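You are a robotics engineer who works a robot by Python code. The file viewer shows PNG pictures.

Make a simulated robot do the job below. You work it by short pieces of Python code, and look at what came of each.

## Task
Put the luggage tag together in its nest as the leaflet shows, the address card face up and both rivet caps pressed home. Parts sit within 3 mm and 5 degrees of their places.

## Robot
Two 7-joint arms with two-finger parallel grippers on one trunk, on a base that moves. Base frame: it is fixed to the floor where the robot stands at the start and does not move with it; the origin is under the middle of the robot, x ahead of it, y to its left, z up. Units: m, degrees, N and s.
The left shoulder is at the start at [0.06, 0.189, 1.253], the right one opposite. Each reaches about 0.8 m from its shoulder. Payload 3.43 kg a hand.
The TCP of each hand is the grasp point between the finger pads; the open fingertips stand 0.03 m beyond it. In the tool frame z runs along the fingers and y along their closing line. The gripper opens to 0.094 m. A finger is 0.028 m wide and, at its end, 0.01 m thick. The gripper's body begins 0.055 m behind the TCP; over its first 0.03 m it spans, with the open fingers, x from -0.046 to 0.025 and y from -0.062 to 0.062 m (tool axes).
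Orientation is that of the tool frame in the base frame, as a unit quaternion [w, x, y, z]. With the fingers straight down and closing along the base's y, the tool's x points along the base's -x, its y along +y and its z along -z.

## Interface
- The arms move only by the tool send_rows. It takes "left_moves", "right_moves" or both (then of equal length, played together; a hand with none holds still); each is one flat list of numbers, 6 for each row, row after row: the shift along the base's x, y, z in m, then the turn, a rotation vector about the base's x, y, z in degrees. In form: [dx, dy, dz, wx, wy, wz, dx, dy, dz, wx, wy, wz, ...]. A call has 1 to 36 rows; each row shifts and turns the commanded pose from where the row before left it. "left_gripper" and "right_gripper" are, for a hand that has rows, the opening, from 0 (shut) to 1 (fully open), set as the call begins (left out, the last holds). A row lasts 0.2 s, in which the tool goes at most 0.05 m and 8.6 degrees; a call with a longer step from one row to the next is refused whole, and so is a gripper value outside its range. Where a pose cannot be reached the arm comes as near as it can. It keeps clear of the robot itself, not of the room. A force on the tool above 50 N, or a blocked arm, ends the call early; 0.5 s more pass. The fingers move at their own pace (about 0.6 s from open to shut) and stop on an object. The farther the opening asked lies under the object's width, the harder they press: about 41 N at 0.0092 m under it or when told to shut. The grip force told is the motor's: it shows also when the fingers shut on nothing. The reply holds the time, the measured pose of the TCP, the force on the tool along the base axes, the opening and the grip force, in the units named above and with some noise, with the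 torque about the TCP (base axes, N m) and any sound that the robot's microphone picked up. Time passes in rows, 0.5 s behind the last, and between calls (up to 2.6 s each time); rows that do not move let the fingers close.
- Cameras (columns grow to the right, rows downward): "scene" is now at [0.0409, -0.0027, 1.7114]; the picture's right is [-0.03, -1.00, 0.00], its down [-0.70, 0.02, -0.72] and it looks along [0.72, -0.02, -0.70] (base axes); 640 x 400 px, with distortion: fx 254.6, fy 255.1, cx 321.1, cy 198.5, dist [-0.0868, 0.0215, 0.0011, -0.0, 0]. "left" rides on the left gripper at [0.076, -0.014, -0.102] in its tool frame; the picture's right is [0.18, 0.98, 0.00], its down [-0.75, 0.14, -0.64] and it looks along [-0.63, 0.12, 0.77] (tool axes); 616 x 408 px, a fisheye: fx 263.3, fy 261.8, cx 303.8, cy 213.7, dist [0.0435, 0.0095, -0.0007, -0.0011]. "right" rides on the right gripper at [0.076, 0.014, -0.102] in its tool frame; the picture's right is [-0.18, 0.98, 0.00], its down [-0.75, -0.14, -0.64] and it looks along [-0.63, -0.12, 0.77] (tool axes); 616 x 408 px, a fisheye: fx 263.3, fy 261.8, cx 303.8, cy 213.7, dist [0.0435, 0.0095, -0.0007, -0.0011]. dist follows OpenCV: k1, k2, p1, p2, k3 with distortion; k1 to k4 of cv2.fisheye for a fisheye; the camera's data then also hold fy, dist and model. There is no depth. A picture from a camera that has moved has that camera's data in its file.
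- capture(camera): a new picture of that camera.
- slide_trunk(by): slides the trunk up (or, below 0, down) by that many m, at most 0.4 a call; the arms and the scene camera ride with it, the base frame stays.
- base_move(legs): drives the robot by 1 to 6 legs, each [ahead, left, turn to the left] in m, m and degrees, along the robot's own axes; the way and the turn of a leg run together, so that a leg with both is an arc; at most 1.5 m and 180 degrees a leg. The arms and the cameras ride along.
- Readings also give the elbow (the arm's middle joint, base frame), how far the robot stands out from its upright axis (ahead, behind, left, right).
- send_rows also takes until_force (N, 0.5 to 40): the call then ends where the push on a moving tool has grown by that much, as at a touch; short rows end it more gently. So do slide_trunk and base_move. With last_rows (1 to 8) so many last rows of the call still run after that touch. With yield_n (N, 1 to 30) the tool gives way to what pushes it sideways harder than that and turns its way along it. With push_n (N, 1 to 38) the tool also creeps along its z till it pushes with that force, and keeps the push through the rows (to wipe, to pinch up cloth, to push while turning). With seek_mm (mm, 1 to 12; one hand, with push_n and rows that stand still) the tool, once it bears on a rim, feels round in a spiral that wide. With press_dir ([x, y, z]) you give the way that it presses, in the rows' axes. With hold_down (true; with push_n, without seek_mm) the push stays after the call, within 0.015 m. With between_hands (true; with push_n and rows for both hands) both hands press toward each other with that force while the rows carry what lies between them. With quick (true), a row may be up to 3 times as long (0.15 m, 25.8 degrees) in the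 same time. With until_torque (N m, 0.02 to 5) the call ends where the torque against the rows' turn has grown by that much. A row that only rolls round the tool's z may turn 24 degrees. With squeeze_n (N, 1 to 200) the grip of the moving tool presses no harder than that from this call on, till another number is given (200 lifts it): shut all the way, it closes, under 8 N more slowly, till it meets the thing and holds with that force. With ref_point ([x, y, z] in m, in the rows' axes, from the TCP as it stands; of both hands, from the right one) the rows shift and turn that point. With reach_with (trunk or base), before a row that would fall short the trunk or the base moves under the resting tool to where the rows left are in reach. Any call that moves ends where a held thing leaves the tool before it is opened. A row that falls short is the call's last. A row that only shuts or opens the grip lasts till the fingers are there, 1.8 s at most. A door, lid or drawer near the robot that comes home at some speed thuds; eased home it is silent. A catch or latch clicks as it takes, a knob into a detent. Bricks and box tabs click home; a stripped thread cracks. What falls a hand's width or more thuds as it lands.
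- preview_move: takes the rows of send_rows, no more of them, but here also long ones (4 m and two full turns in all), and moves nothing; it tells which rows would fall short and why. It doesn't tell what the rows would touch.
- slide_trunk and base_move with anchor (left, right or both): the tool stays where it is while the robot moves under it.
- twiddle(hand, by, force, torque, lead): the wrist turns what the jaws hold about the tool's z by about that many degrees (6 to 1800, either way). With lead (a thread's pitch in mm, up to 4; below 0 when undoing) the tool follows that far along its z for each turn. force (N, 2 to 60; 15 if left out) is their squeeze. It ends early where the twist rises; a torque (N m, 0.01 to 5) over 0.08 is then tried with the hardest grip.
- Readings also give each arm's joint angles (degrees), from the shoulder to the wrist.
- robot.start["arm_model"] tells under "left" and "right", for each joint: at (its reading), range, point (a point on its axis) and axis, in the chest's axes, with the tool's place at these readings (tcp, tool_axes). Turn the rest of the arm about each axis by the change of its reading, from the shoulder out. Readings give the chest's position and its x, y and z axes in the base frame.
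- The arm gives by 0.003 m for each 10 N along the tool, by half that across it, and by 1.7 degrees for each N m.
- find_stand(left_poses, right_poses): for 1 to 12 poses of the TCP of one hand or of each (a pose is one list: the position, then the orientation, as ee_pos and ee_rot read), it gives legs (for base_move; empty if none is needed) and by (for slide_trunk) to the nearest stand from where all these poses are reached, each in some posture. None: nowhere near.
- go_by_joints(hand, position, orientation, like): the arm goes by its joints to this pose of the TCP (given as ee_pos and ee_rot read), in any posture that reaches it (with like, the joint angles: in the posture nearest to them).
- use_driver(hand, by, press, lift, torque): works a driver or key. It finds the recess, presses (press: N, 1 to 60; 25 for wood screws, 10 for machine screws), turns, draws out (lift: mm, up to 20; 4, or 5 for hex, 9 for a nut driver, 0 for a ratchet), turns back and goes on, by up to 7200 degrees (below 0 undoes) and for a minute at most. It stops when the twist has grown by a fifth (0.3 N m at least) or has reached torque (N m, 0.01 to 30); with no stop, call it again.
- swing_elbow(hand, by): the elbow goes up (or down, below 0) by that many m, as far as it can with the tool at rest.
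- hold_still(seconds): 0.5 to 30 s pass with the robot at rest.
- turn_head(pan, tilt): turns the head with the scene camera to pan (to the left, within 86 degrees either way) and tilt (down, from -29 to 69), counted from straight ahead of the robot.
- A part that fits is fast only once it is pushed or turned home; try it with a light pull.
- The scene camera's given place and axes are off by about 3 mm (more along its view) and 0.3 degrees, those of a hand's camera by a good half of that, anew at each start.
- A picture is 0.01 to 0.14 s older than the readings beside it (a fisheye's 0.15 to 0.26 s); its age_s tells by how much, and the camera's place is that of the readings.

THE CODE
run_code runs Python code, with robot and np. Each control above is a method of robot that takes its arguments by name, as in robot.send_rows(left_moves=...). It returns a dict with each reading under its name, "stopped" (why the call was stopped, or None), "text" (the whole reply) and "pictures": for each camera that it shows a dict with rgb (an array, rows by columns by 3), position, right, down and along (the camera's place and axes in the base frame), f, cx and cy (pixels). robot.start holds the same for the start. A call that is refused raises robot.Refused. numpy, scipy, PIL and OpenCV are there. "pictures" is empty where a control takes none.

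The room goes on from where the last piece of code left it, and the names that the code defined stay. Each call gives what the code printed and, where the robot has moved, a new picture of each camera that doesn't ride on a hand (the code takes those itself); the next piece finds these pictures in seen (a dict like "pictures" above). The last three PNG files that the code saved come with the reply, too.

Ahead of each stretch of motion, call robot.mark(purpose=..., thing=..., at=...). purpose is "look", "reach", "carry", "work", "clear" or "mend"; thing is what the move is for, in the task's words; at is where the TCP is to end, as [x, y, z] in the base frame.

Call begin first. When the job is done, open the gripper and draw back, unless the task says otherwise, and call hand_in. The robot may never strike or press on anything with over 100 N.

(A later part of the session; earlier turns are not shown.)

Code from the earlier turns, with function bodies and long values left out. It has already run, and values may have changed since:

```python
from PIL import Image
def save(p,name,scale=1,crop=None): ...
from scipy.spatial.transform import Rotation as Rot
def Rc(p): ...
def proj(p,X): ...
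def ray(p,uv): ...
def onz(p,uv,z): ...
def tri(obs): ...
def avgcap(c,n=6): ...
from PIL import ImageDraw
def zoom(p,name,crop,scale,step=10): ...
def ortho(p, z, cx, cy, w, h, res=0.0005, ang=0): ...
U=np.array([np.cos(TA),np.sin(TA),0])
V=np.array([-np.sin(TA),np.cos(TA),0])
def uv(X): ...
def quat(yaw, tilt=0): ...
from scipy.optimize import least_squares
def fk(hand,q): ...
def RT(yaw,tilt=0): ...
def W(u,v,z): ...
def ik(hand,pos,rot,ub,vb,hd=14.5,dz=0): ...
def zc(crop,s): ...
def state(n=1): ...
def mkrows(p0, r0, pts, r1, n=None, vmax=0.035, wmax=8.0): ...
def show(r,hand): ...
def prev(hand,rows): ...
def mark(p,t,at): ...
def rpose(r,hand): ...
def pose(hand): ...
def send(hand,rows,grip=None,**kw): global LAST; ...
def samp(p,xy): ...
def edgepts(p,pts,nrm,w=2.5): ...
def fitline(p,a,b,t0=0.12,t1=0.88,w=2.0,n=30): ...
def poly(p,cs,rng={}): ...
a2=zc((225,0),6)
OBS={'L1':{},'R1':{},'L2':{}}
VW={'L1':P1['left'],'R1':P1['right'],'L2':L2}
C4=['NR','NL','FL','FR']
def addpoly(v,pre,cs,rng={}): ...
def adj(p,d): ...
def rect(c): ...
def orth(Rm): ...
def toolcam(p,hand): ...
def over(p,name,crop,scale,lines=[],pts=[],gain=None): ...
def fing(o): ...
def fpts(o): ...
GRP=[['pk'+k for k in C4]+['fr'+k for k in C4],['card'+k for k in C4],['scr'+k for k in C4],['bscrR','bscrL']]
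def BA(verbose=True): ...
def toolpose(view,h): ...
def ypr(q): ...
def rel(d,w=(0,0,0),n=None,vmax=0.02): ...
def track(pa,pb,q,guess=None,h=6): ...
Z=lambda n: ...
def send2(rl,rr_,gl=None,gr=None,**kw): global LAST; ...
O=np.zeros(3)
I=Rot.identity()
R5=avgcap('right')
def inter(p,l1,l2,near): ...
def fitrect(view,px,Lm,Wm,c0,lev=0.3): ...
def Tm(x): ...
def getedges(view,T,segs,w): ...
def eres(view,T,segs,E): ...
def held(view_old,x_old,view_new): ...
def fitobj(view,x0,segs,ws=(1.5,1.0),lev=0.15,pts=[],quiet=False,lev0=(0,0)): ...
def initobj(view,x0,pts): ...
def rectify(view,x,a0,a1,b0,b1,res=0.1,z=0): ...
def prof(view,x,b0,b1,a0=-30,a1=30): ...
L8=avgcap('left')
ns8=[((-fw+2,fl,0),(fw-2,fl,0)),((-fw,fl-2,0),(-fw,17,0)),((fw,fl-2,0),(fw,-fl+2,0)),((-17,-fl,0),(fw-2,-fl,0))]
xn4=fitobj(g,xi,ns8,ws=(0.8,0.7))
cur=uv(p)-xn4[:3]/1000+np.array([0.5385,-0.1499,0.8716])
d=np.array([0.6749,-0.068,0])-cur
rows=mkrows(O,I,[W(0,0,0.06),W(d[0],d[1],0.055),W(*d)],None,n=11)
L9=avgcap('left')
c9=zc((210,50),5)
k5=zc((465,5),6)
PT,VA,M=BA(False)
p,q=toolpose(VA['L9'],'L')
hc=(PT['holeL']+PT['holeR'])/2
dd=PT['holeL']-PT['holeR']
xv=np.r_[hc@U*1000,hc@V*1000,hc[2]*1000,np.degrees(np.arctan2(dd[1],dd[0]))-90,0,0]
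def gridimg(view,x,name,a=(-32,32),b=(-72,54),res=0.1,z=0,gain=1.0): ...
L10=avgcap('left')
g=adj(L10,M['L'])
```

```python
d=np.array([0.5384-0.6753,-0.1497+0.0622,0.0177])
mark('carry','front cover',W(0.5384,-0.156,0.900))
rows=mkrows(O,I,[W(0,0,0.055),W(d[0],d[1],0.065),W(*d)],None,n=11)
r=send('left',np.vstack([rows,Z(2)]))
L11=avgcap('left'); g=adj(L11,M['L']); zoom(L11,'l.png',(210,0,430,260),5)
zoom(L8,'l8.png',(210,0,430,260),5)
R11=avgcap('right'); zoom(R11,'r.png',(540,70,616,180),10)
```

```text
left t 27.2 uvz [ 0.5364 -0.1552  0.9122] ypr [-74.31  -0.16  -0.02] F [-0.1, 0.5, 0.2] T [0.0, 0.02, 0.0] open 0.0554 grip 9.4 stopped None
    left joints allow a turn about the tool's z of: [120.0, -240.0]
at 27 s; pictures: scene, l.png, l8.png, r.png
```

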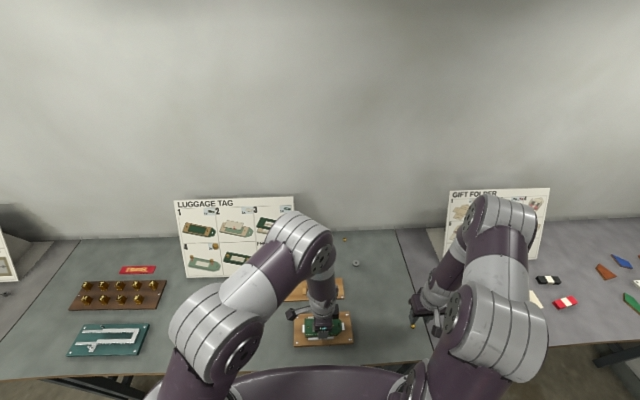

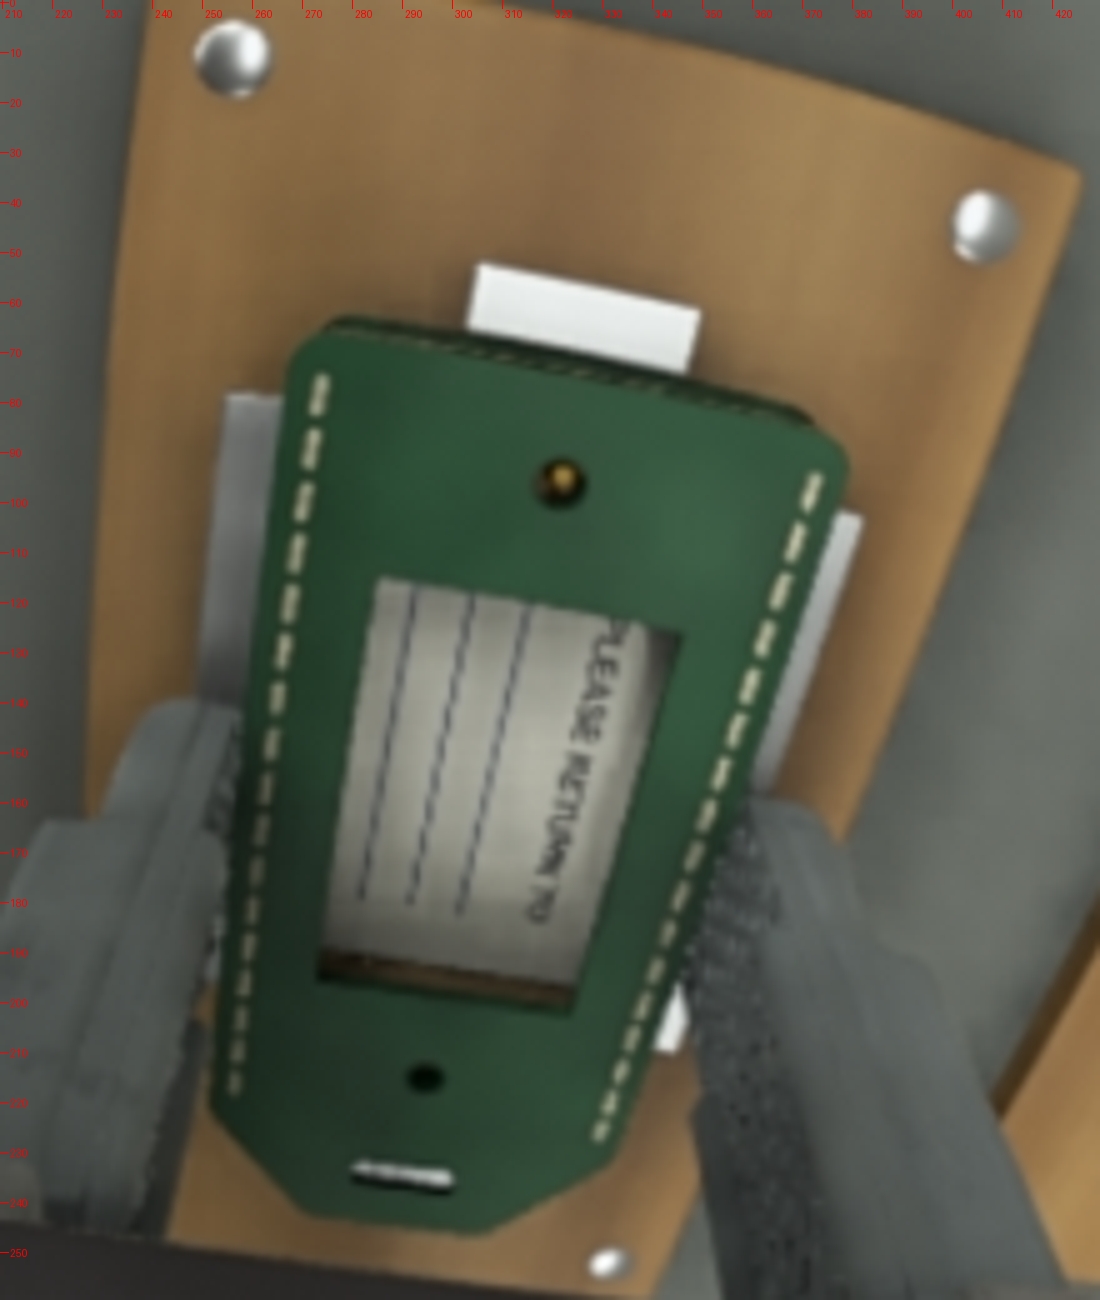

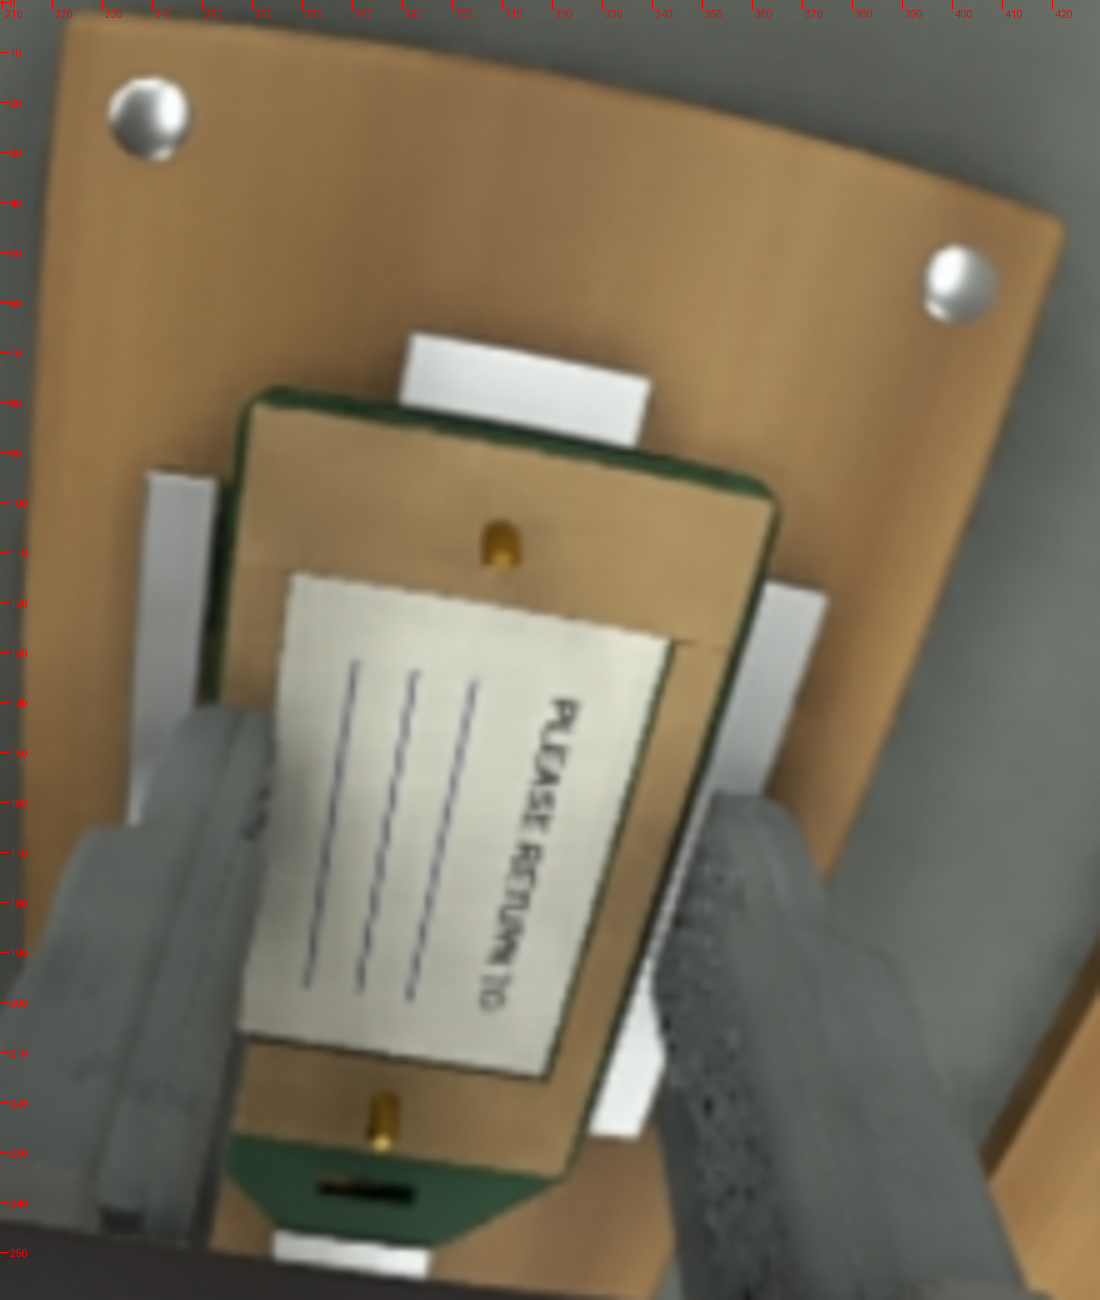

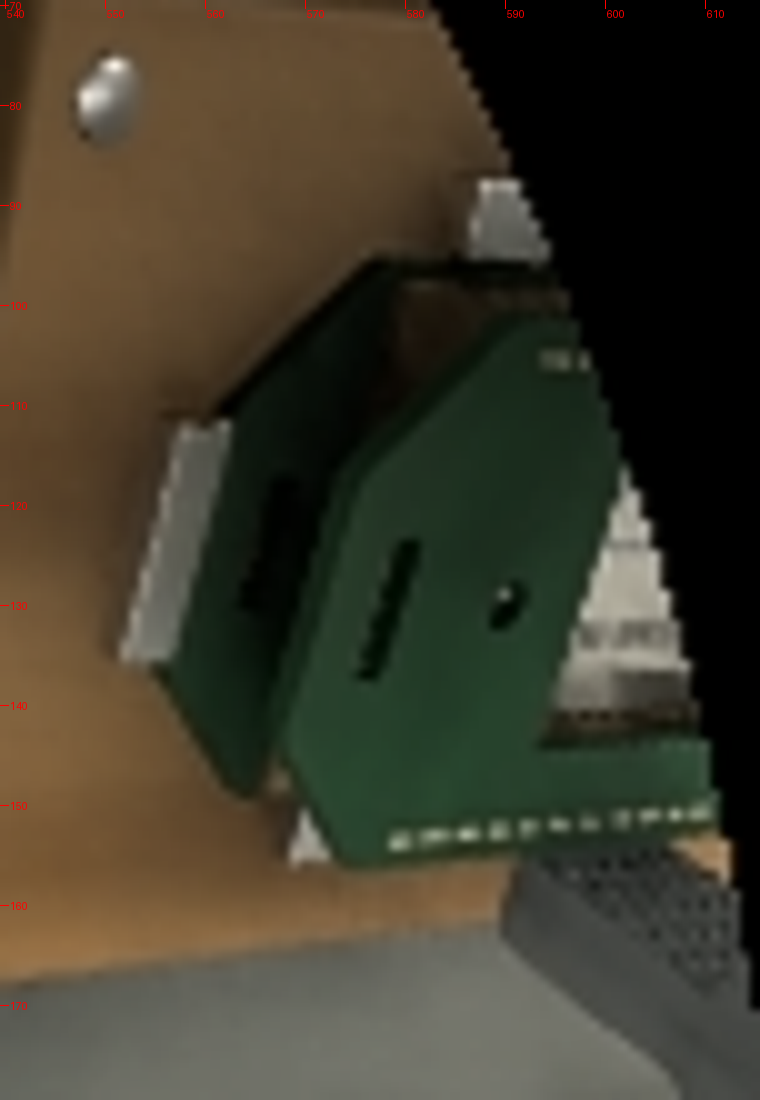

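```python
def toobj(view,x,q,z):
    Rr=Rot.from_euler('ZYX',x[3:6],degrees=True).inv(); o=Rr.apply(view['position']-W(*(x[:3]/1000)))*1000; v=Rr.apply(ray(view,q))
    return o+v*(z-o[2])/v[2]
def learnseg(view,x,a,b,z,t0=0.08,t1=0.92):
    n=fitline(view,a,b,t0,t1,w=1.0); ra,rb=ray(view,a),ray(view,b); out=[]
    for t in (t0,t1):
        v=ra*(1-t)+rb*t; v-=n*(v@n); out.append(toobj(view,x,proj(view,view['position']+v)[0],z))
    return tuple(out)
g8=adj(L8,M['L']); xn4=fitobj(g8,xn4,ns8,ws=(0.8,0.7),lev=0.08)
k8=zc((210,0),5); zw=-2.7; zb=-5.5
NS=[learnseg(g8,xn4,k8(*a),k8(*b),z) for a,b,z in [((412,333),(652,380),zw),((412,333),(400,402),zw),((652,380),(636,445),zw),((149,470),(134,720),zw),((149,470),(205,476),zw),((828,597),(770,775),zw),((664,1065),(639,1138),zw),((600,95),(1066,221),zb),((1066,221),(850,820),zb),((58,100),(22,800),zb),((270,1037),(530,1074),-0.5)]]
for s_ in NS: print(np.round(s_,2).tolist())
CS=[learnseg(VA['L9'],xv,c9(*a),c9(*b),0) for a,b in [((350,95),(840,200)),((301,135),(262,450)),((872,245),(778,545)),((690,790),(632,932)),((388,347),(704,404)),((320,984),(497,1005))]]
for s_ in CS: print(np.round(s_,2).tolist())
hb=38.74
xi=initobj(g,[538,-150,886,15.6,0,0],[((0,hb,0),k8(561,485)),((0,-hb,0),k8(425,1078)),(toobj(VA['L9'],xv,c9(333,160),0),k8(319,394)),(toobj(VA['L9'],xv,c9(833,262),0),k8(812,492))])
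xv1=fitobj(g,xi,CS,ws=(1.2,0.8),lev=1.0)
xi=initobj(g,xn4,[(toobj(g8,xn4,k8(*a),z),k8(*b)) for a,b,z in [((412,333),(479,262),zw),((652,380),(702,311),zw),((149,470),(227,393),zw),((828,597),(863,516),zw),((639,1138),(676,1053),zw),((1066,221),(1086,174),zb)]])
xn5=fitobj(g,xi,NS,ws=(1.0,0.8),lev=0.08); print('delta',np.round(xn5-xv1,2))
print('posts in L8',toobj(g8,xn4,k8(501,559),7.5),toobj(g8,xn4,k8(382,1141),7.5),toobj(g8,xn4,k8(502,539),0),toobj(g8,xn4,k8(386,1105),0))
print('post through hole',toobj(g,xn5,k8(563,476),7.5))
over(g,'l.png',(210,0,430,260),5,[Tm(xn5)(s_) for s_ in NS]+[Tm(xv1)(s_) for s_ in CS],np.vstack([Tm(xn5)([[0,hb,7.5],[0,-hb,7.5]]),Tm(xv1)([[0,hb,0],[0,-hb,0]])]))
```

```text
fit [ 537.56 -149.06  872.16   15.6    -0.01    0.12] [(0.1, 0.17), (0.19, 0.1), (-0.09, 0.15), (-0.21, 0.17)]
[[-10.34, 56.94, -2.7], [9.49, 56.91, -2.7]]
[[-12.05, 56.35, -2.7], [-12.27, 50.44, -2.7]]
[[11.31, 56.4, -2.7], [11.35, 50.66, -2.7]]
[[-36.03, 37.01, -2.7], [-36.13, 12.73, -2.7]]
[[-35.76, 39.06, -2.7], [-30.9, 38.95, -2.7]]
[[35.4, 37.18, -2.7], [35.48, 18.64, -2.7]]
[[35.41, -28.34, -2.7], [35.5, -39.62, -2.7]]
[[4.18, 83.56, -5.5], [43.96, 84.01, -5.5]]
[[48.29, 78.63, -5.5], [48.26, 18.09, -5.5]]
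[[-49.44, 69.59, -5.5], [-49.59, 3.45, -5.5]]
[[-13.42, -30.38, -0.5], [15.1, -30.29, -0.5]]
[[-20.02, 49.81, 0.0], [19.29, 50.04, 0.0]]
[[-27.63, 43.03, 0.0], [-27.67, 15.22, 0.0]]
[[27.76, 43.78, 0.0], [27.94, 15.0, 0.0]]
[[28.18, -24.68, 0.0], [27.89, -45.96, -0.0]]
[[-13.65, 25.83, 0.0], [13.48, 25.8, 0.0]]
[[-9.84, -67.19, 0.0], [11.5, -67.11, 0.0]]
fit [ 536.76 -149.24  884.71   15.46    0.6    -0.36] [(-0.48, 0.71), (-0.02, 0.12), (0.03, 0.12), (-0.03, 0.3), (0.11, 0.2), (-0.01, 0.14)]
fit [ 537.53 -149.19  871.74   15.68    0.02    0.04] [(0.01, 0.04), (-0.19, 0.14), (-0.1, 0.0), (-0.2, 0.14), (-0.28, 0.31), (0.09, 0.06), (0.5, 0.34), (0.01, 0.25), (-0.01, 0.1), (0.08, 0.23), (0.0, 0.17)]
delta [  0.77   0.06 -12.97   0.22  -0.58   0.4 ]
posts in L8 [-0.0724 38.6323  7.5   ] [  0.0142 -38.4741   7.5   ] [ 0.1914 38.3891  0.    ] [  0.1925 -38.9179   0.    ]
post through hole [ 0.0634 38.3106  7.5   ]
at 27 s; pictures: l.png
```

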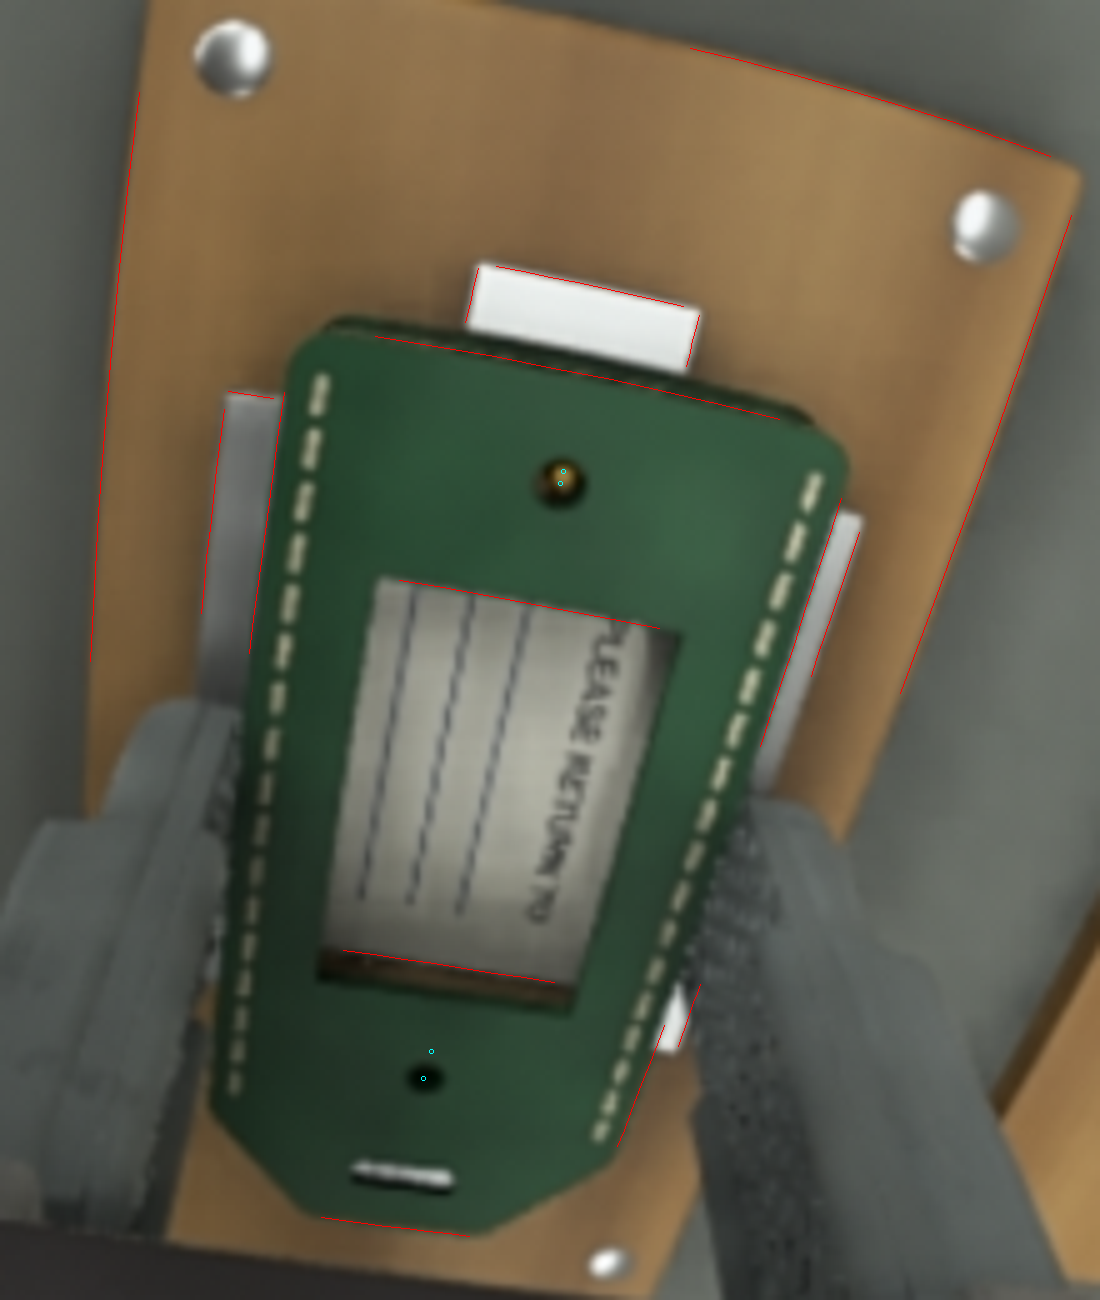

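```python
rows=np.vstack([rel((0.0008,-0.0001,-0.0012),(0,0,0.2),n=1),np.tile([0,0,-0.001,0,0,0],(2,1)),Z(1)])
r=send('left',rows,until_force=3.0)
def checkcover():
    global g,xv1,xn5
    Ln=avgcap('left'); gn=adj(Ln,M['L'])
    xv1=fitobj(gn,held(g,xv1,gn),CS[1:],ws=(1.2,0.8),lev=1.0)
    xn5=fitobj(gn,xn5,[NS[i] for i in (0,1,2,3,5,7,8,9)],ws=(4,2),lev=0.08,quiet=True)
    xn5=fitobj(gn,xn5,NS[:10],ws=(1.2,0.8),lev=0.08); print('delta',np.round(xn5-xv1,2)); g=gn
    over(g,'l.png',(210,0,430,260),5,[Tm(xn5)(s_) for s_ in NS[:10]],Tm(xn5)([[0,hb,7.5],[0,-hb,7.5]]))
    zoom(avgcap('right'),'r.png',(540,70,616,180),10)
checkcover()
```

```text
left t 28.3 uvz [ 0.5379 -0.1556  0.9076] ypr [-74.31  -0.07  -0.09] F [0.4, 0.9, -0.1] T [0.0, -0.01, 0.01] open 0.0554 grip 10.1 stopped None
    left joints allow a turn about the tool's z of: [120.0, -240.0]
fit [ 537.32 -148.99  880.73   15.49    0.34    0.46] [(0.05, 0.37), (-0.01, 0.14), (-0.07, 0.28), (0.0, 0.27), (0.0, 0.16)]
fit [ 537.24 -149.83  869.13   15.42    0.03    0.03] [(0.08, 0.04), (-0.19, 0.08), (-0.09, 0.07), (-0.19, 0.12), (-0.22, 0.22), (0.1, 0.05), (0.12, 0.27), (-0.01, 0.27), (0.0, 0.1), (0.09, 0.15)]
delta [ -0.08  -0.84 -11.6   -0.08  -0.32  -0.42]
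at 28 s; pictures: scene, l.png, r.png
```

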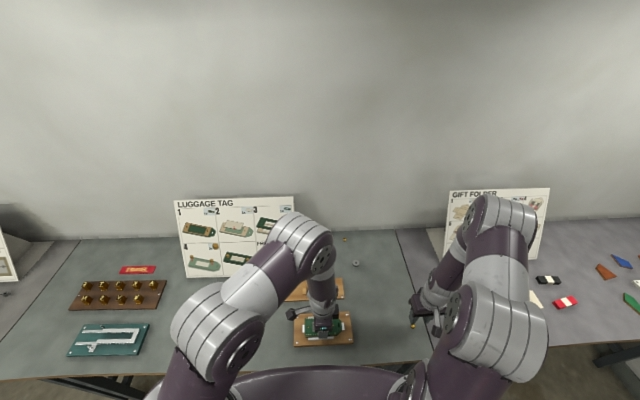

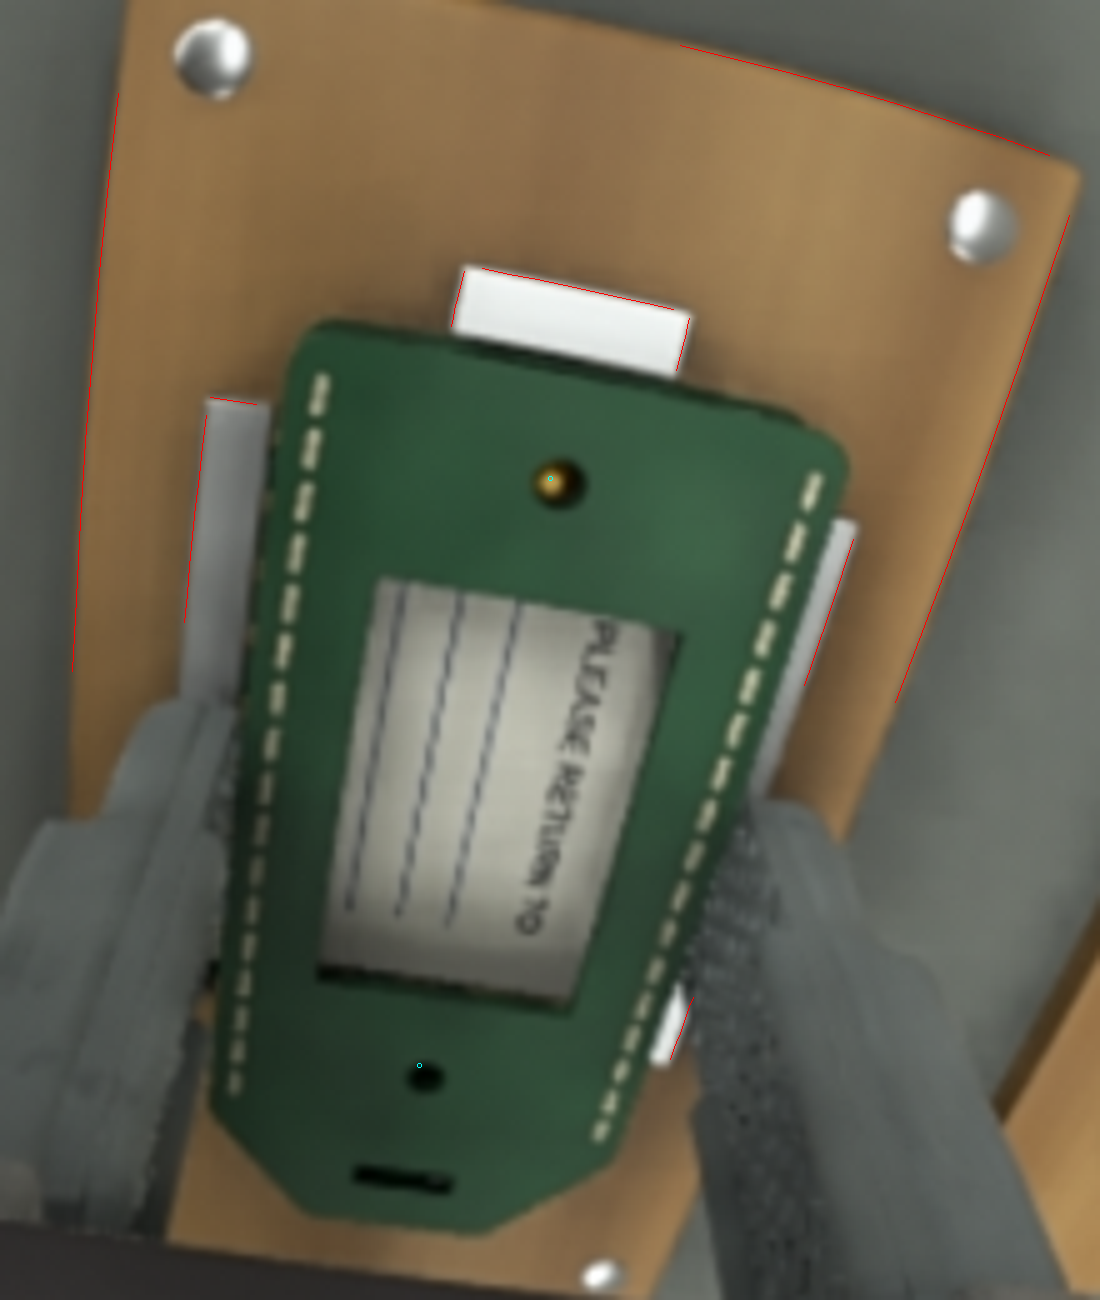

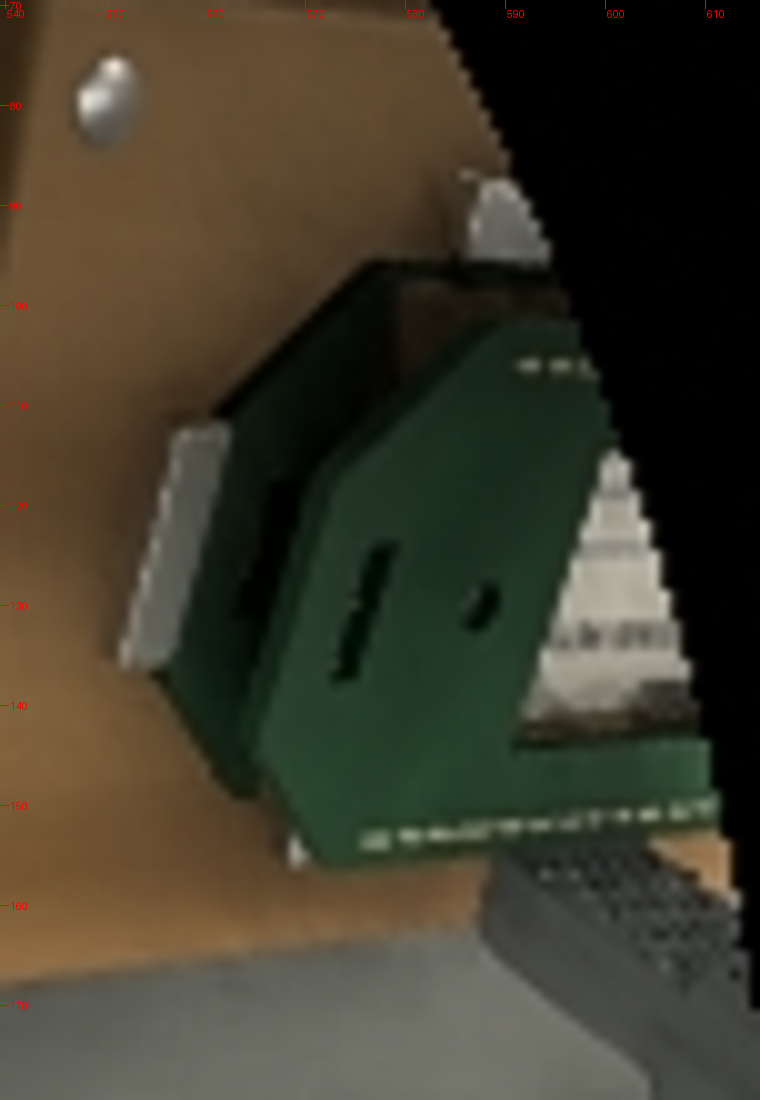

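```python
CP=[((0,hb,0),k8(561,485)),((0,-hb,0),k8(425,1078))]+[(toobj(VA['L9'],xv,c9(*a),0),track(L9,g,c9(*a),k8(*b),5)) for a,b in [((333,160),(319,394)),((833,262),(812,492)),((245,855),(234,1081)),((614,905),(601,1131))]]
xv2=initobj(g,xv1,CP); print(xv2,[np.round(proj(g,Tm(xv2)([X]))[0]-q,2) for X,q in CP]); print('delta',np.round(xn5-xv2,2))
for b in (hb,-hb): print(uv(Tm(xn5)([[0,b,7.5]])[0]-Tm(xv2)([[0,b,0]])[0])*1000)
```

```text
[ 533.3397 -143.5473  907.9245   12.9734   10.684    -2.7967] [array([-1.11,  1.07]), array([-10.34,  26.42]), array([-13.49,  -3.61]), array([7.42, 1.1 ]), array([ 28.77, -47.52]), array([-5.28, 22.87])]
delta [  3.91  -6.28 -38.79   2.45 -10.66   2.83]
[  2.6  -6.2 -29.4]
[  5.2  -6.3 -33.2]
at 28 s; pictures: none, as the robot has not moved
```

```python
def stitches(view,x):
    out=[]
    for sa in (24.4,-24.4):
        for i in range(17):
            b=43.7-i*5.47
            im=rectify(view,x,sa-2,sa+2,b-2.7,b+2.7,0.1).astype(float)[...,0]; w=np.clip(im-(im.min()+0.45*(im.max()-im.min())),0,None)
            ii,jj=np.indices(w.shape); P_=np.array([sa+2-0.1*(w*ii).sum()/w.sum(),b+2.7-0.1*(w*jj).sum()/w.sum(),0]); out.append((P_,proj(view,Tm(x)([P_]))[0]))
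    return out
ST=[s_[0] for s_ in stitches(VA['L9'],xv)]
def fitcover(view,x,lev=1.0,use=None):
    for it in range(3):
        ob=[s_[1] for s_ in stitches(view,x)]; idx=list(range(34)) if use is None else use
        f=lambda x:np.r_[((proj(view,Tm(x)(ST))-np.array(ob))[idx]/0.2).ravel(),x[4:6]/lev]
        s=least_squares(f,x,loss='soft_l1',f_scale=2); x=s.x
    print('cover',np.round(x,2),'rms px',round(0.2*np.sqrt(np.mean(s.fun**2)),2)); return x
xv2=fitcover(g,xv1); print('delta',np.round(xn5-xv2,2))
for b in (hb,-hb): print(uv(Tm(xn5)([[0,b,7.5]])[0]-Tm(xv2)([[0,b,0]])[0])*1000)
print(toobj(g,xv2,k8(561,485),0),toobj(g,xv2,k8(425,1078),0),toobj(g,xv2,k8(550,482),xn5[2]-xv2[2]+8))
```

```text
cover [ 537.97 -149.56  879.39   15.33    0.8    -0.12] rms px 0.18
delta [ -0.73  -0.27 -10.26   0.08  -0.77   0.15]
[-0.8 -0.3 -2.7]
[-0.7 -0.3 -2.9]
[ 0.0787 38.6776  0.    ] [  0.0209 -38.6501   0.    ] [-0.7642 38.2105 -2.2591]
at 28 s; pictures: none, as the robot has not moved
```

```python
rows=np.vstack([rel((-0.0006,-0.0003,-0.0006),n=1),np.tile([0,0,-0.0012,0,0,0],(5,1)),np.tile([0,0,-0.0006,0,0,0],(4,1)),Z(1)])
r=send('left',rows,until_force=3.5)
def checkcover():
    global g,xv2,xn5
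    Ln=avgcap('left'); gn=adj(Ln,M['L'])
    xv2=fitcover(gn,held(g,xv2,gn))
    xn5=fitobj(gn,[537.5,-149.4,871.3,15.6,0,0],[NS[i] for i in (0,1,2,3,5,7,8,9)],ws=(4,2),lev=0.08,quiet=True)
    xn5=fitobj(gn,xn5,NS[:10],ws=(1.2,0.8),lev=0.08); print('delta',np.round(xn5-xv2,2)); g=gn
    over(g,'l.png',(210,0,430,260),5,[Tm(xn5)(s_) for s_ in NS[:10]])
    zoom(avgcap('right'),'r.png',(540,70,616,180),10)
checkcover()
```

```text
left t 30.7 uvz [ 0.5399 -0.1564  0.902 ] ypr [-74.31  -0.09   0.07] F [-0.3, -0.9, 2.5] T [0.07, -0.05, -0.01] open 0.0554 grip 9.7 stopped None
    left joints allow a turn about the tool's z of: [120.0, -290.0]
cover [ 537.   -149.93  874.77   15.43    0.63    0.17] rms px 0.18
fit [ 536.49 -149.3   872.64   15.55    0.02    0.05] [(0.09, 0.05), (-0.19, 0.15), (-0.01, 0.03), (-0.1, 0.15), (-0.1, 0.1), (-0.01, 0.08), (0.2, 0.36), (-0.1, 0.24), (-0.01, 0.12), (0.09, 0.19)]
delta [-0.51  0.63 -2.13  0.12 -0.61 -0.13]
at 31 s; pictures: scene, l.png, r.png
```

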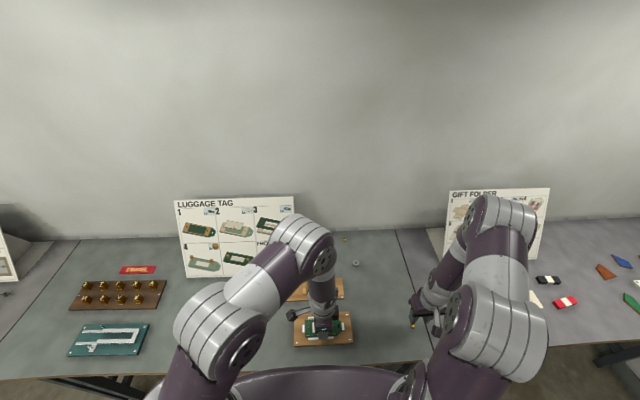

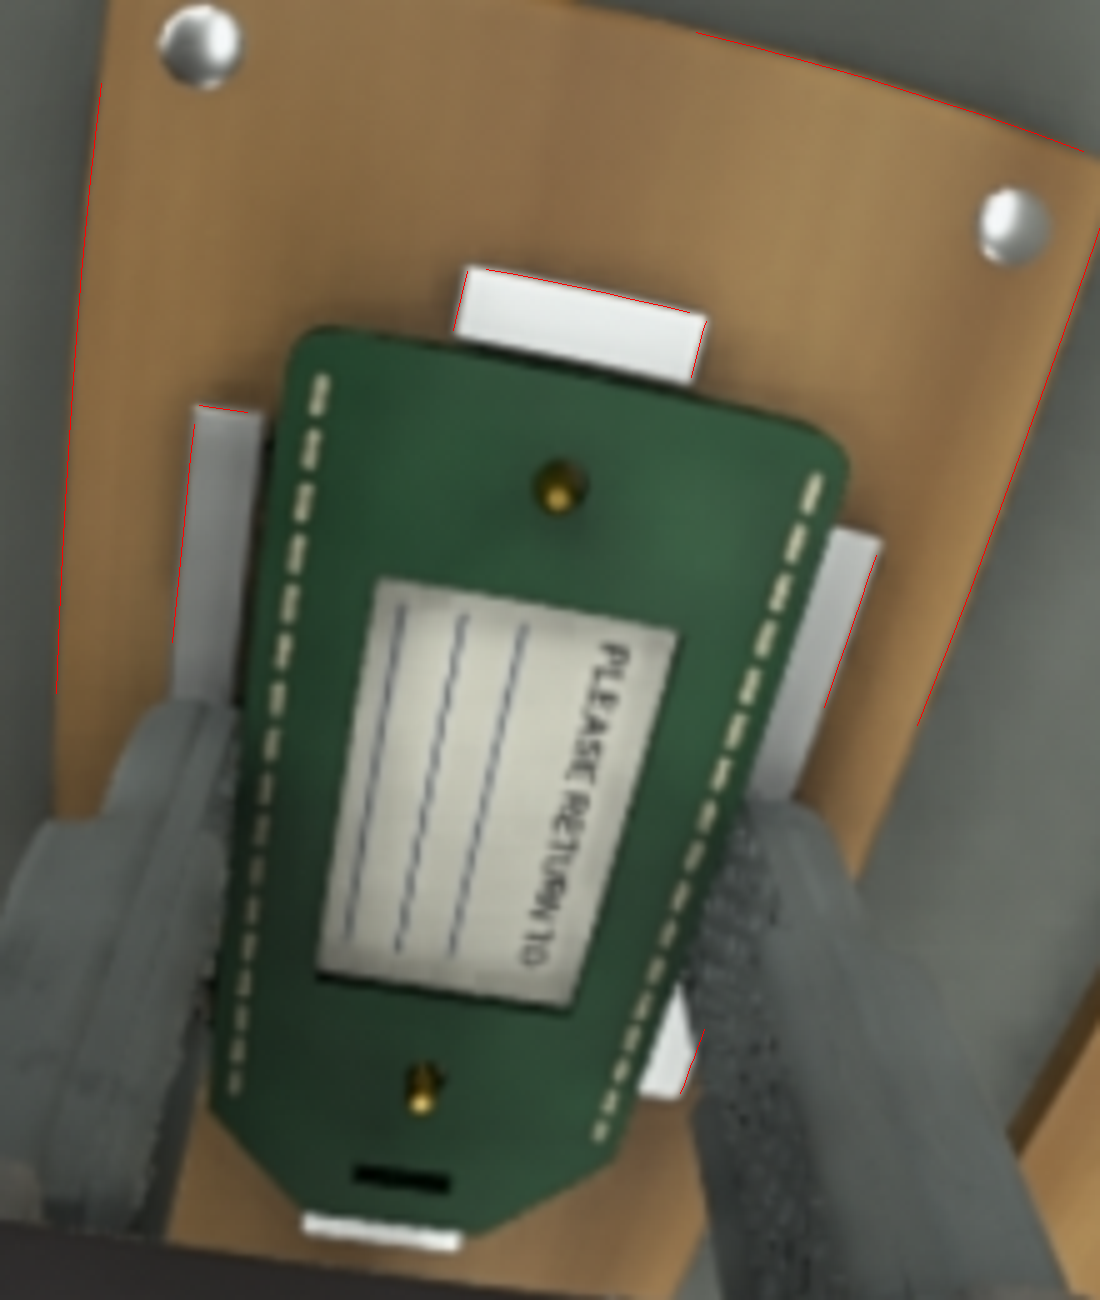

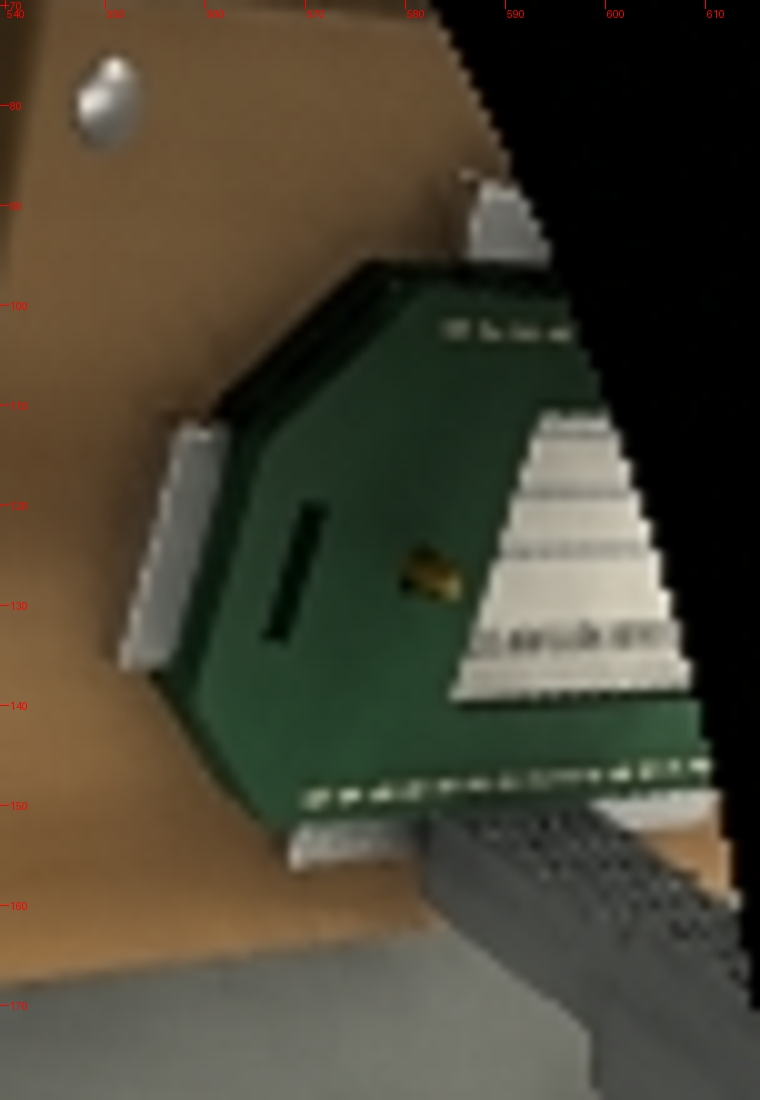

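```python
R12=avgcap('right'); gR=adj(R12,M['R']); print(R12['position']-R5['position'])
ims=[over(VA['L3b'],None,(466,258,506,298),12),over(VA['L5'],None,(512,263,552,303),12),over(R12,None,(282,111,322,151),12)]
im=Image.new('RGB',(1440,480)); [im.paste(a,(480*i,0)) for i,a in enumerate(ims)]; im.save('caps.png')
zoom(R12,'r.png',(480,50,600,260),6)
X=PT['nestFR']; print(uv(X)); print([ (z,np.round((proj(VA['L2'],[X[0],X[1],z])[0]-[60,0]+.5)*6)) for z in (0.849,0.851,0.853)])
print([ (z,np.round(proj(VA['R5'],[X[0],X[1],z])[0],1)) for z in (X[2],0.849,0.851,0.853)])
print(uv(PT['capF']),uv(PT['capN']))
for q in [(470,277),(520,220),(570,143)]: print('wall foot',uv(onz(VA['L2'],q,0.851)))
over(VA['L2'],'w.png',(400,60,616,330),4,gain=(30,170))
```

```text
[-0.0001 -0.0001  0.    ]
[ 0.5888 -0.2477  0.8654]
[(0.849, array([ 822., 1115.])), (0.851, array([ 818., 1122.])), (0.853, array([ 814., 1129.]))]
[(np.float64(0.865377616813191), array([523. , 169.3])), (0.849, array([513.6, 160.8])), (0.851, array([514.8, 161.8])), (0.853, array([515.9, 162.8]))]
[ 0.896  -0.2611  0.8557] [ 0.5345 -0.4539  0.8523]
wall foot [ 0.9473 -0.3256  0.851 ]
wall foot [ 0.9486 -0.2147  0.851 ]
wall foot [ 0.9431 -0.1069  0.851 ]
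at 31 s; pictures: caps.png, r.png, w.png
```

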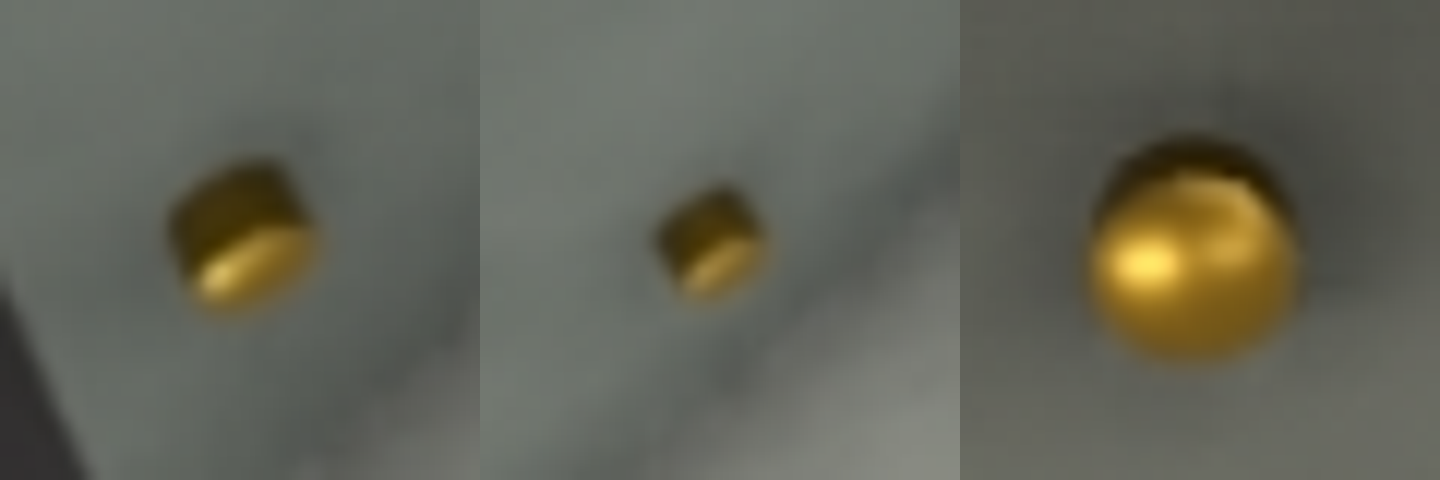

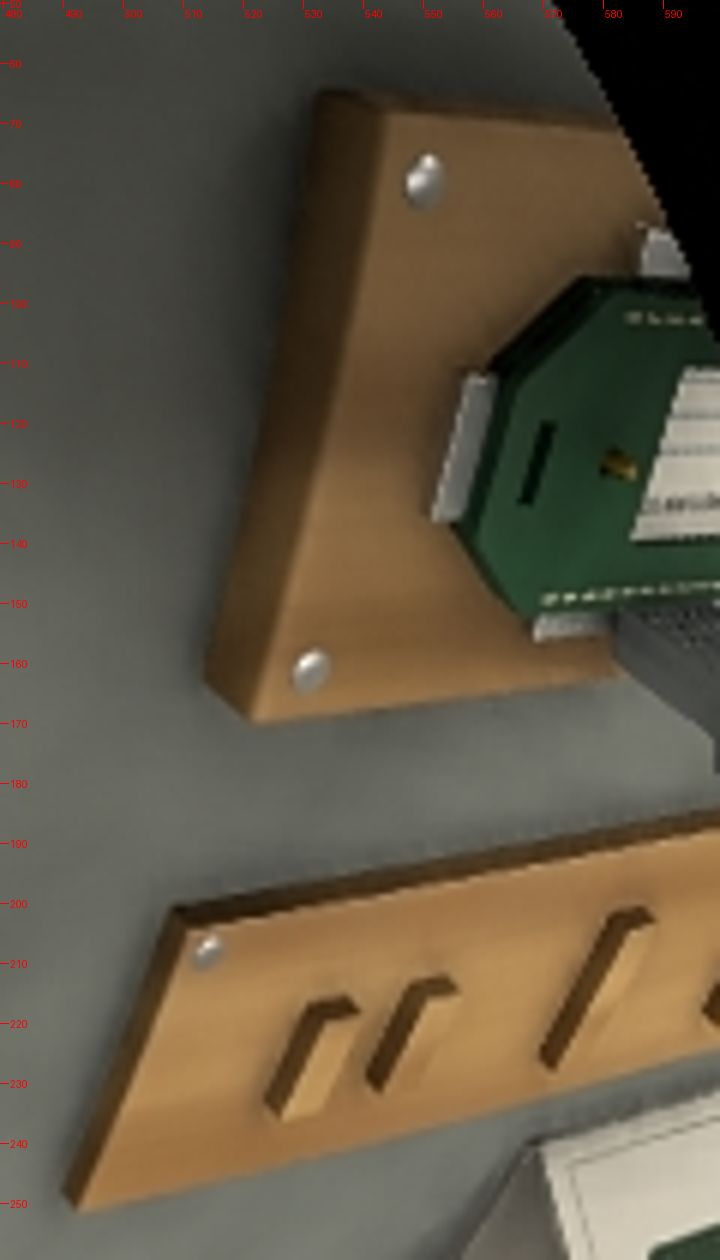

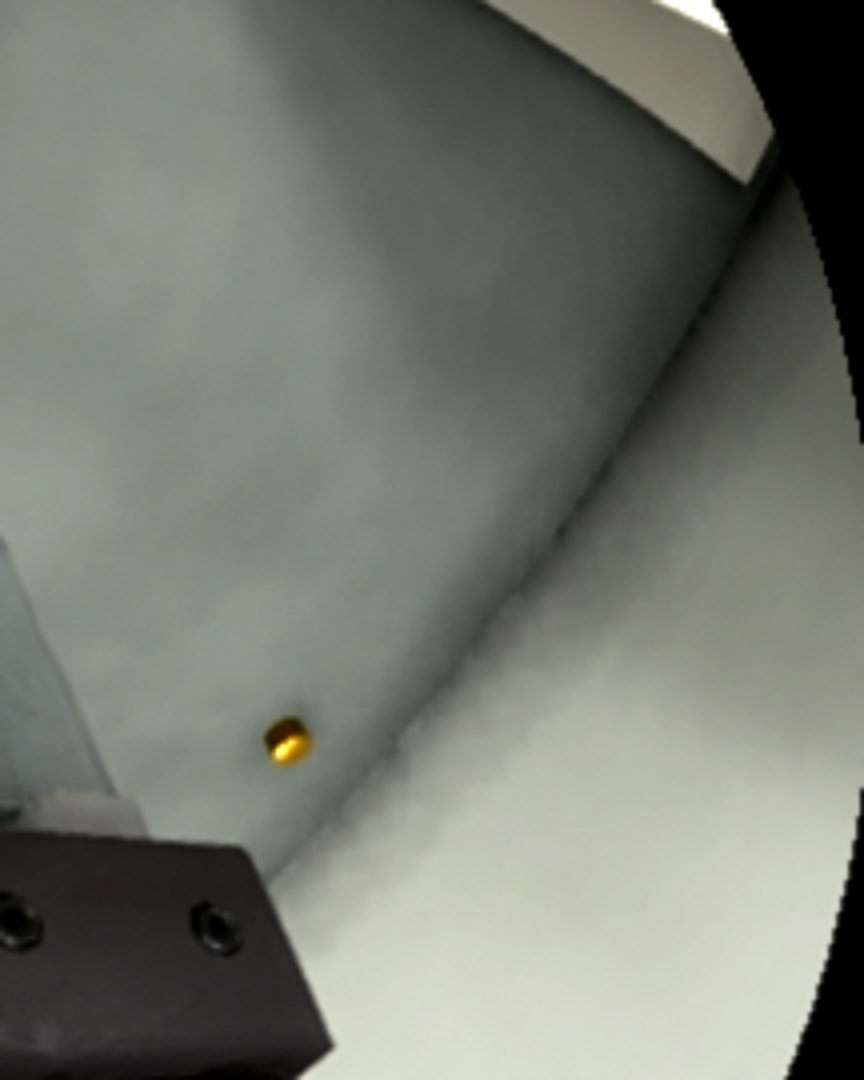

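```python
pR,qR=toolpose(VA['R5'],'R'); print(uv(pR),ypr(qR),uv(pR+qR.apply([0,0,0.03])))
capN=onz(VA['R5'],(282+(1194-960)/12-.5,111+252/12-.5),0.8558); print(uv(capN))
dR=uv(capN)-uv(pR+qR.apply([0,0,0.03])); dR[2]=0.8545-(pR[2]-0.03); print(dR)
p,q=pose('left')
rl=mkrows(p,q,[p+[0,0,0.06],W(0.538,-0.08,0.97),W(0.538,0.015,0.95)],RT(-74.3,28),n=10)
rl[:2,3:]=0; rl[2:,3:]=mkrows(p,q,[W(0.538,0.015,0.95)],RT(-74.3,28),n=8)[:,3:]
rr_=np.vstack([Z(2),rel(dR,n=7)])
print(robot.preview_move(left_moves=[float(x) for x in rl.ravel()],right_moves=[float(x) for x in np.vstack([rr_,Z(1)]).ravel()])['text'])
mark('clear','front cover',W(0.538,0.015,0.95))
r=send('left',np.vstack([Z(2),rl]),grip=0.072)
mark('reach','first rivet cap',[capN[0],capN[1],0.8845])
r=send('right',np.vstack([rel(dR,n=6),Z(2)]))
R13=avgcap('right'); save(R13,'r.png',2)
L13=avgcap('left'); zoom(L13,'l.png',(230,130,380,250),8)
```

```text
[ 0.5316 -0.4536  0.946 ] [15.17  0.13 -0.18] [ 0.5316 -0.4537  0.916 ]
[ 0.5338 -0.4543  0.8558]
[ 0.0022 -0.0006 -0.0615]
every row is in reach
left t 33.8 uvz [0.5367 0.0162 0.9481] ypr [-74.28 -28.21   0.16] F [-0.6, -0.4, 0.6] T [0.02, -0.01, 0.0] open 0.0724 grip 0.0 stopped None
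    left joints allow a turn about the tool's z of: [20.0, -360.0]
right t 35.6 uvz [ 0.5324 -0.4522  0.8838] ypr [15.4   0.13 -0.1 ] F [-0.1, -0.6, -0.6] T [0.0, -0.03, 0.01] open 0.0338 grip 0.1 stopped None
    right joints allow a turn about the tool's z of: [360.0, -300.0]
at 36 s; pictures: scene, r.png, l.png
```

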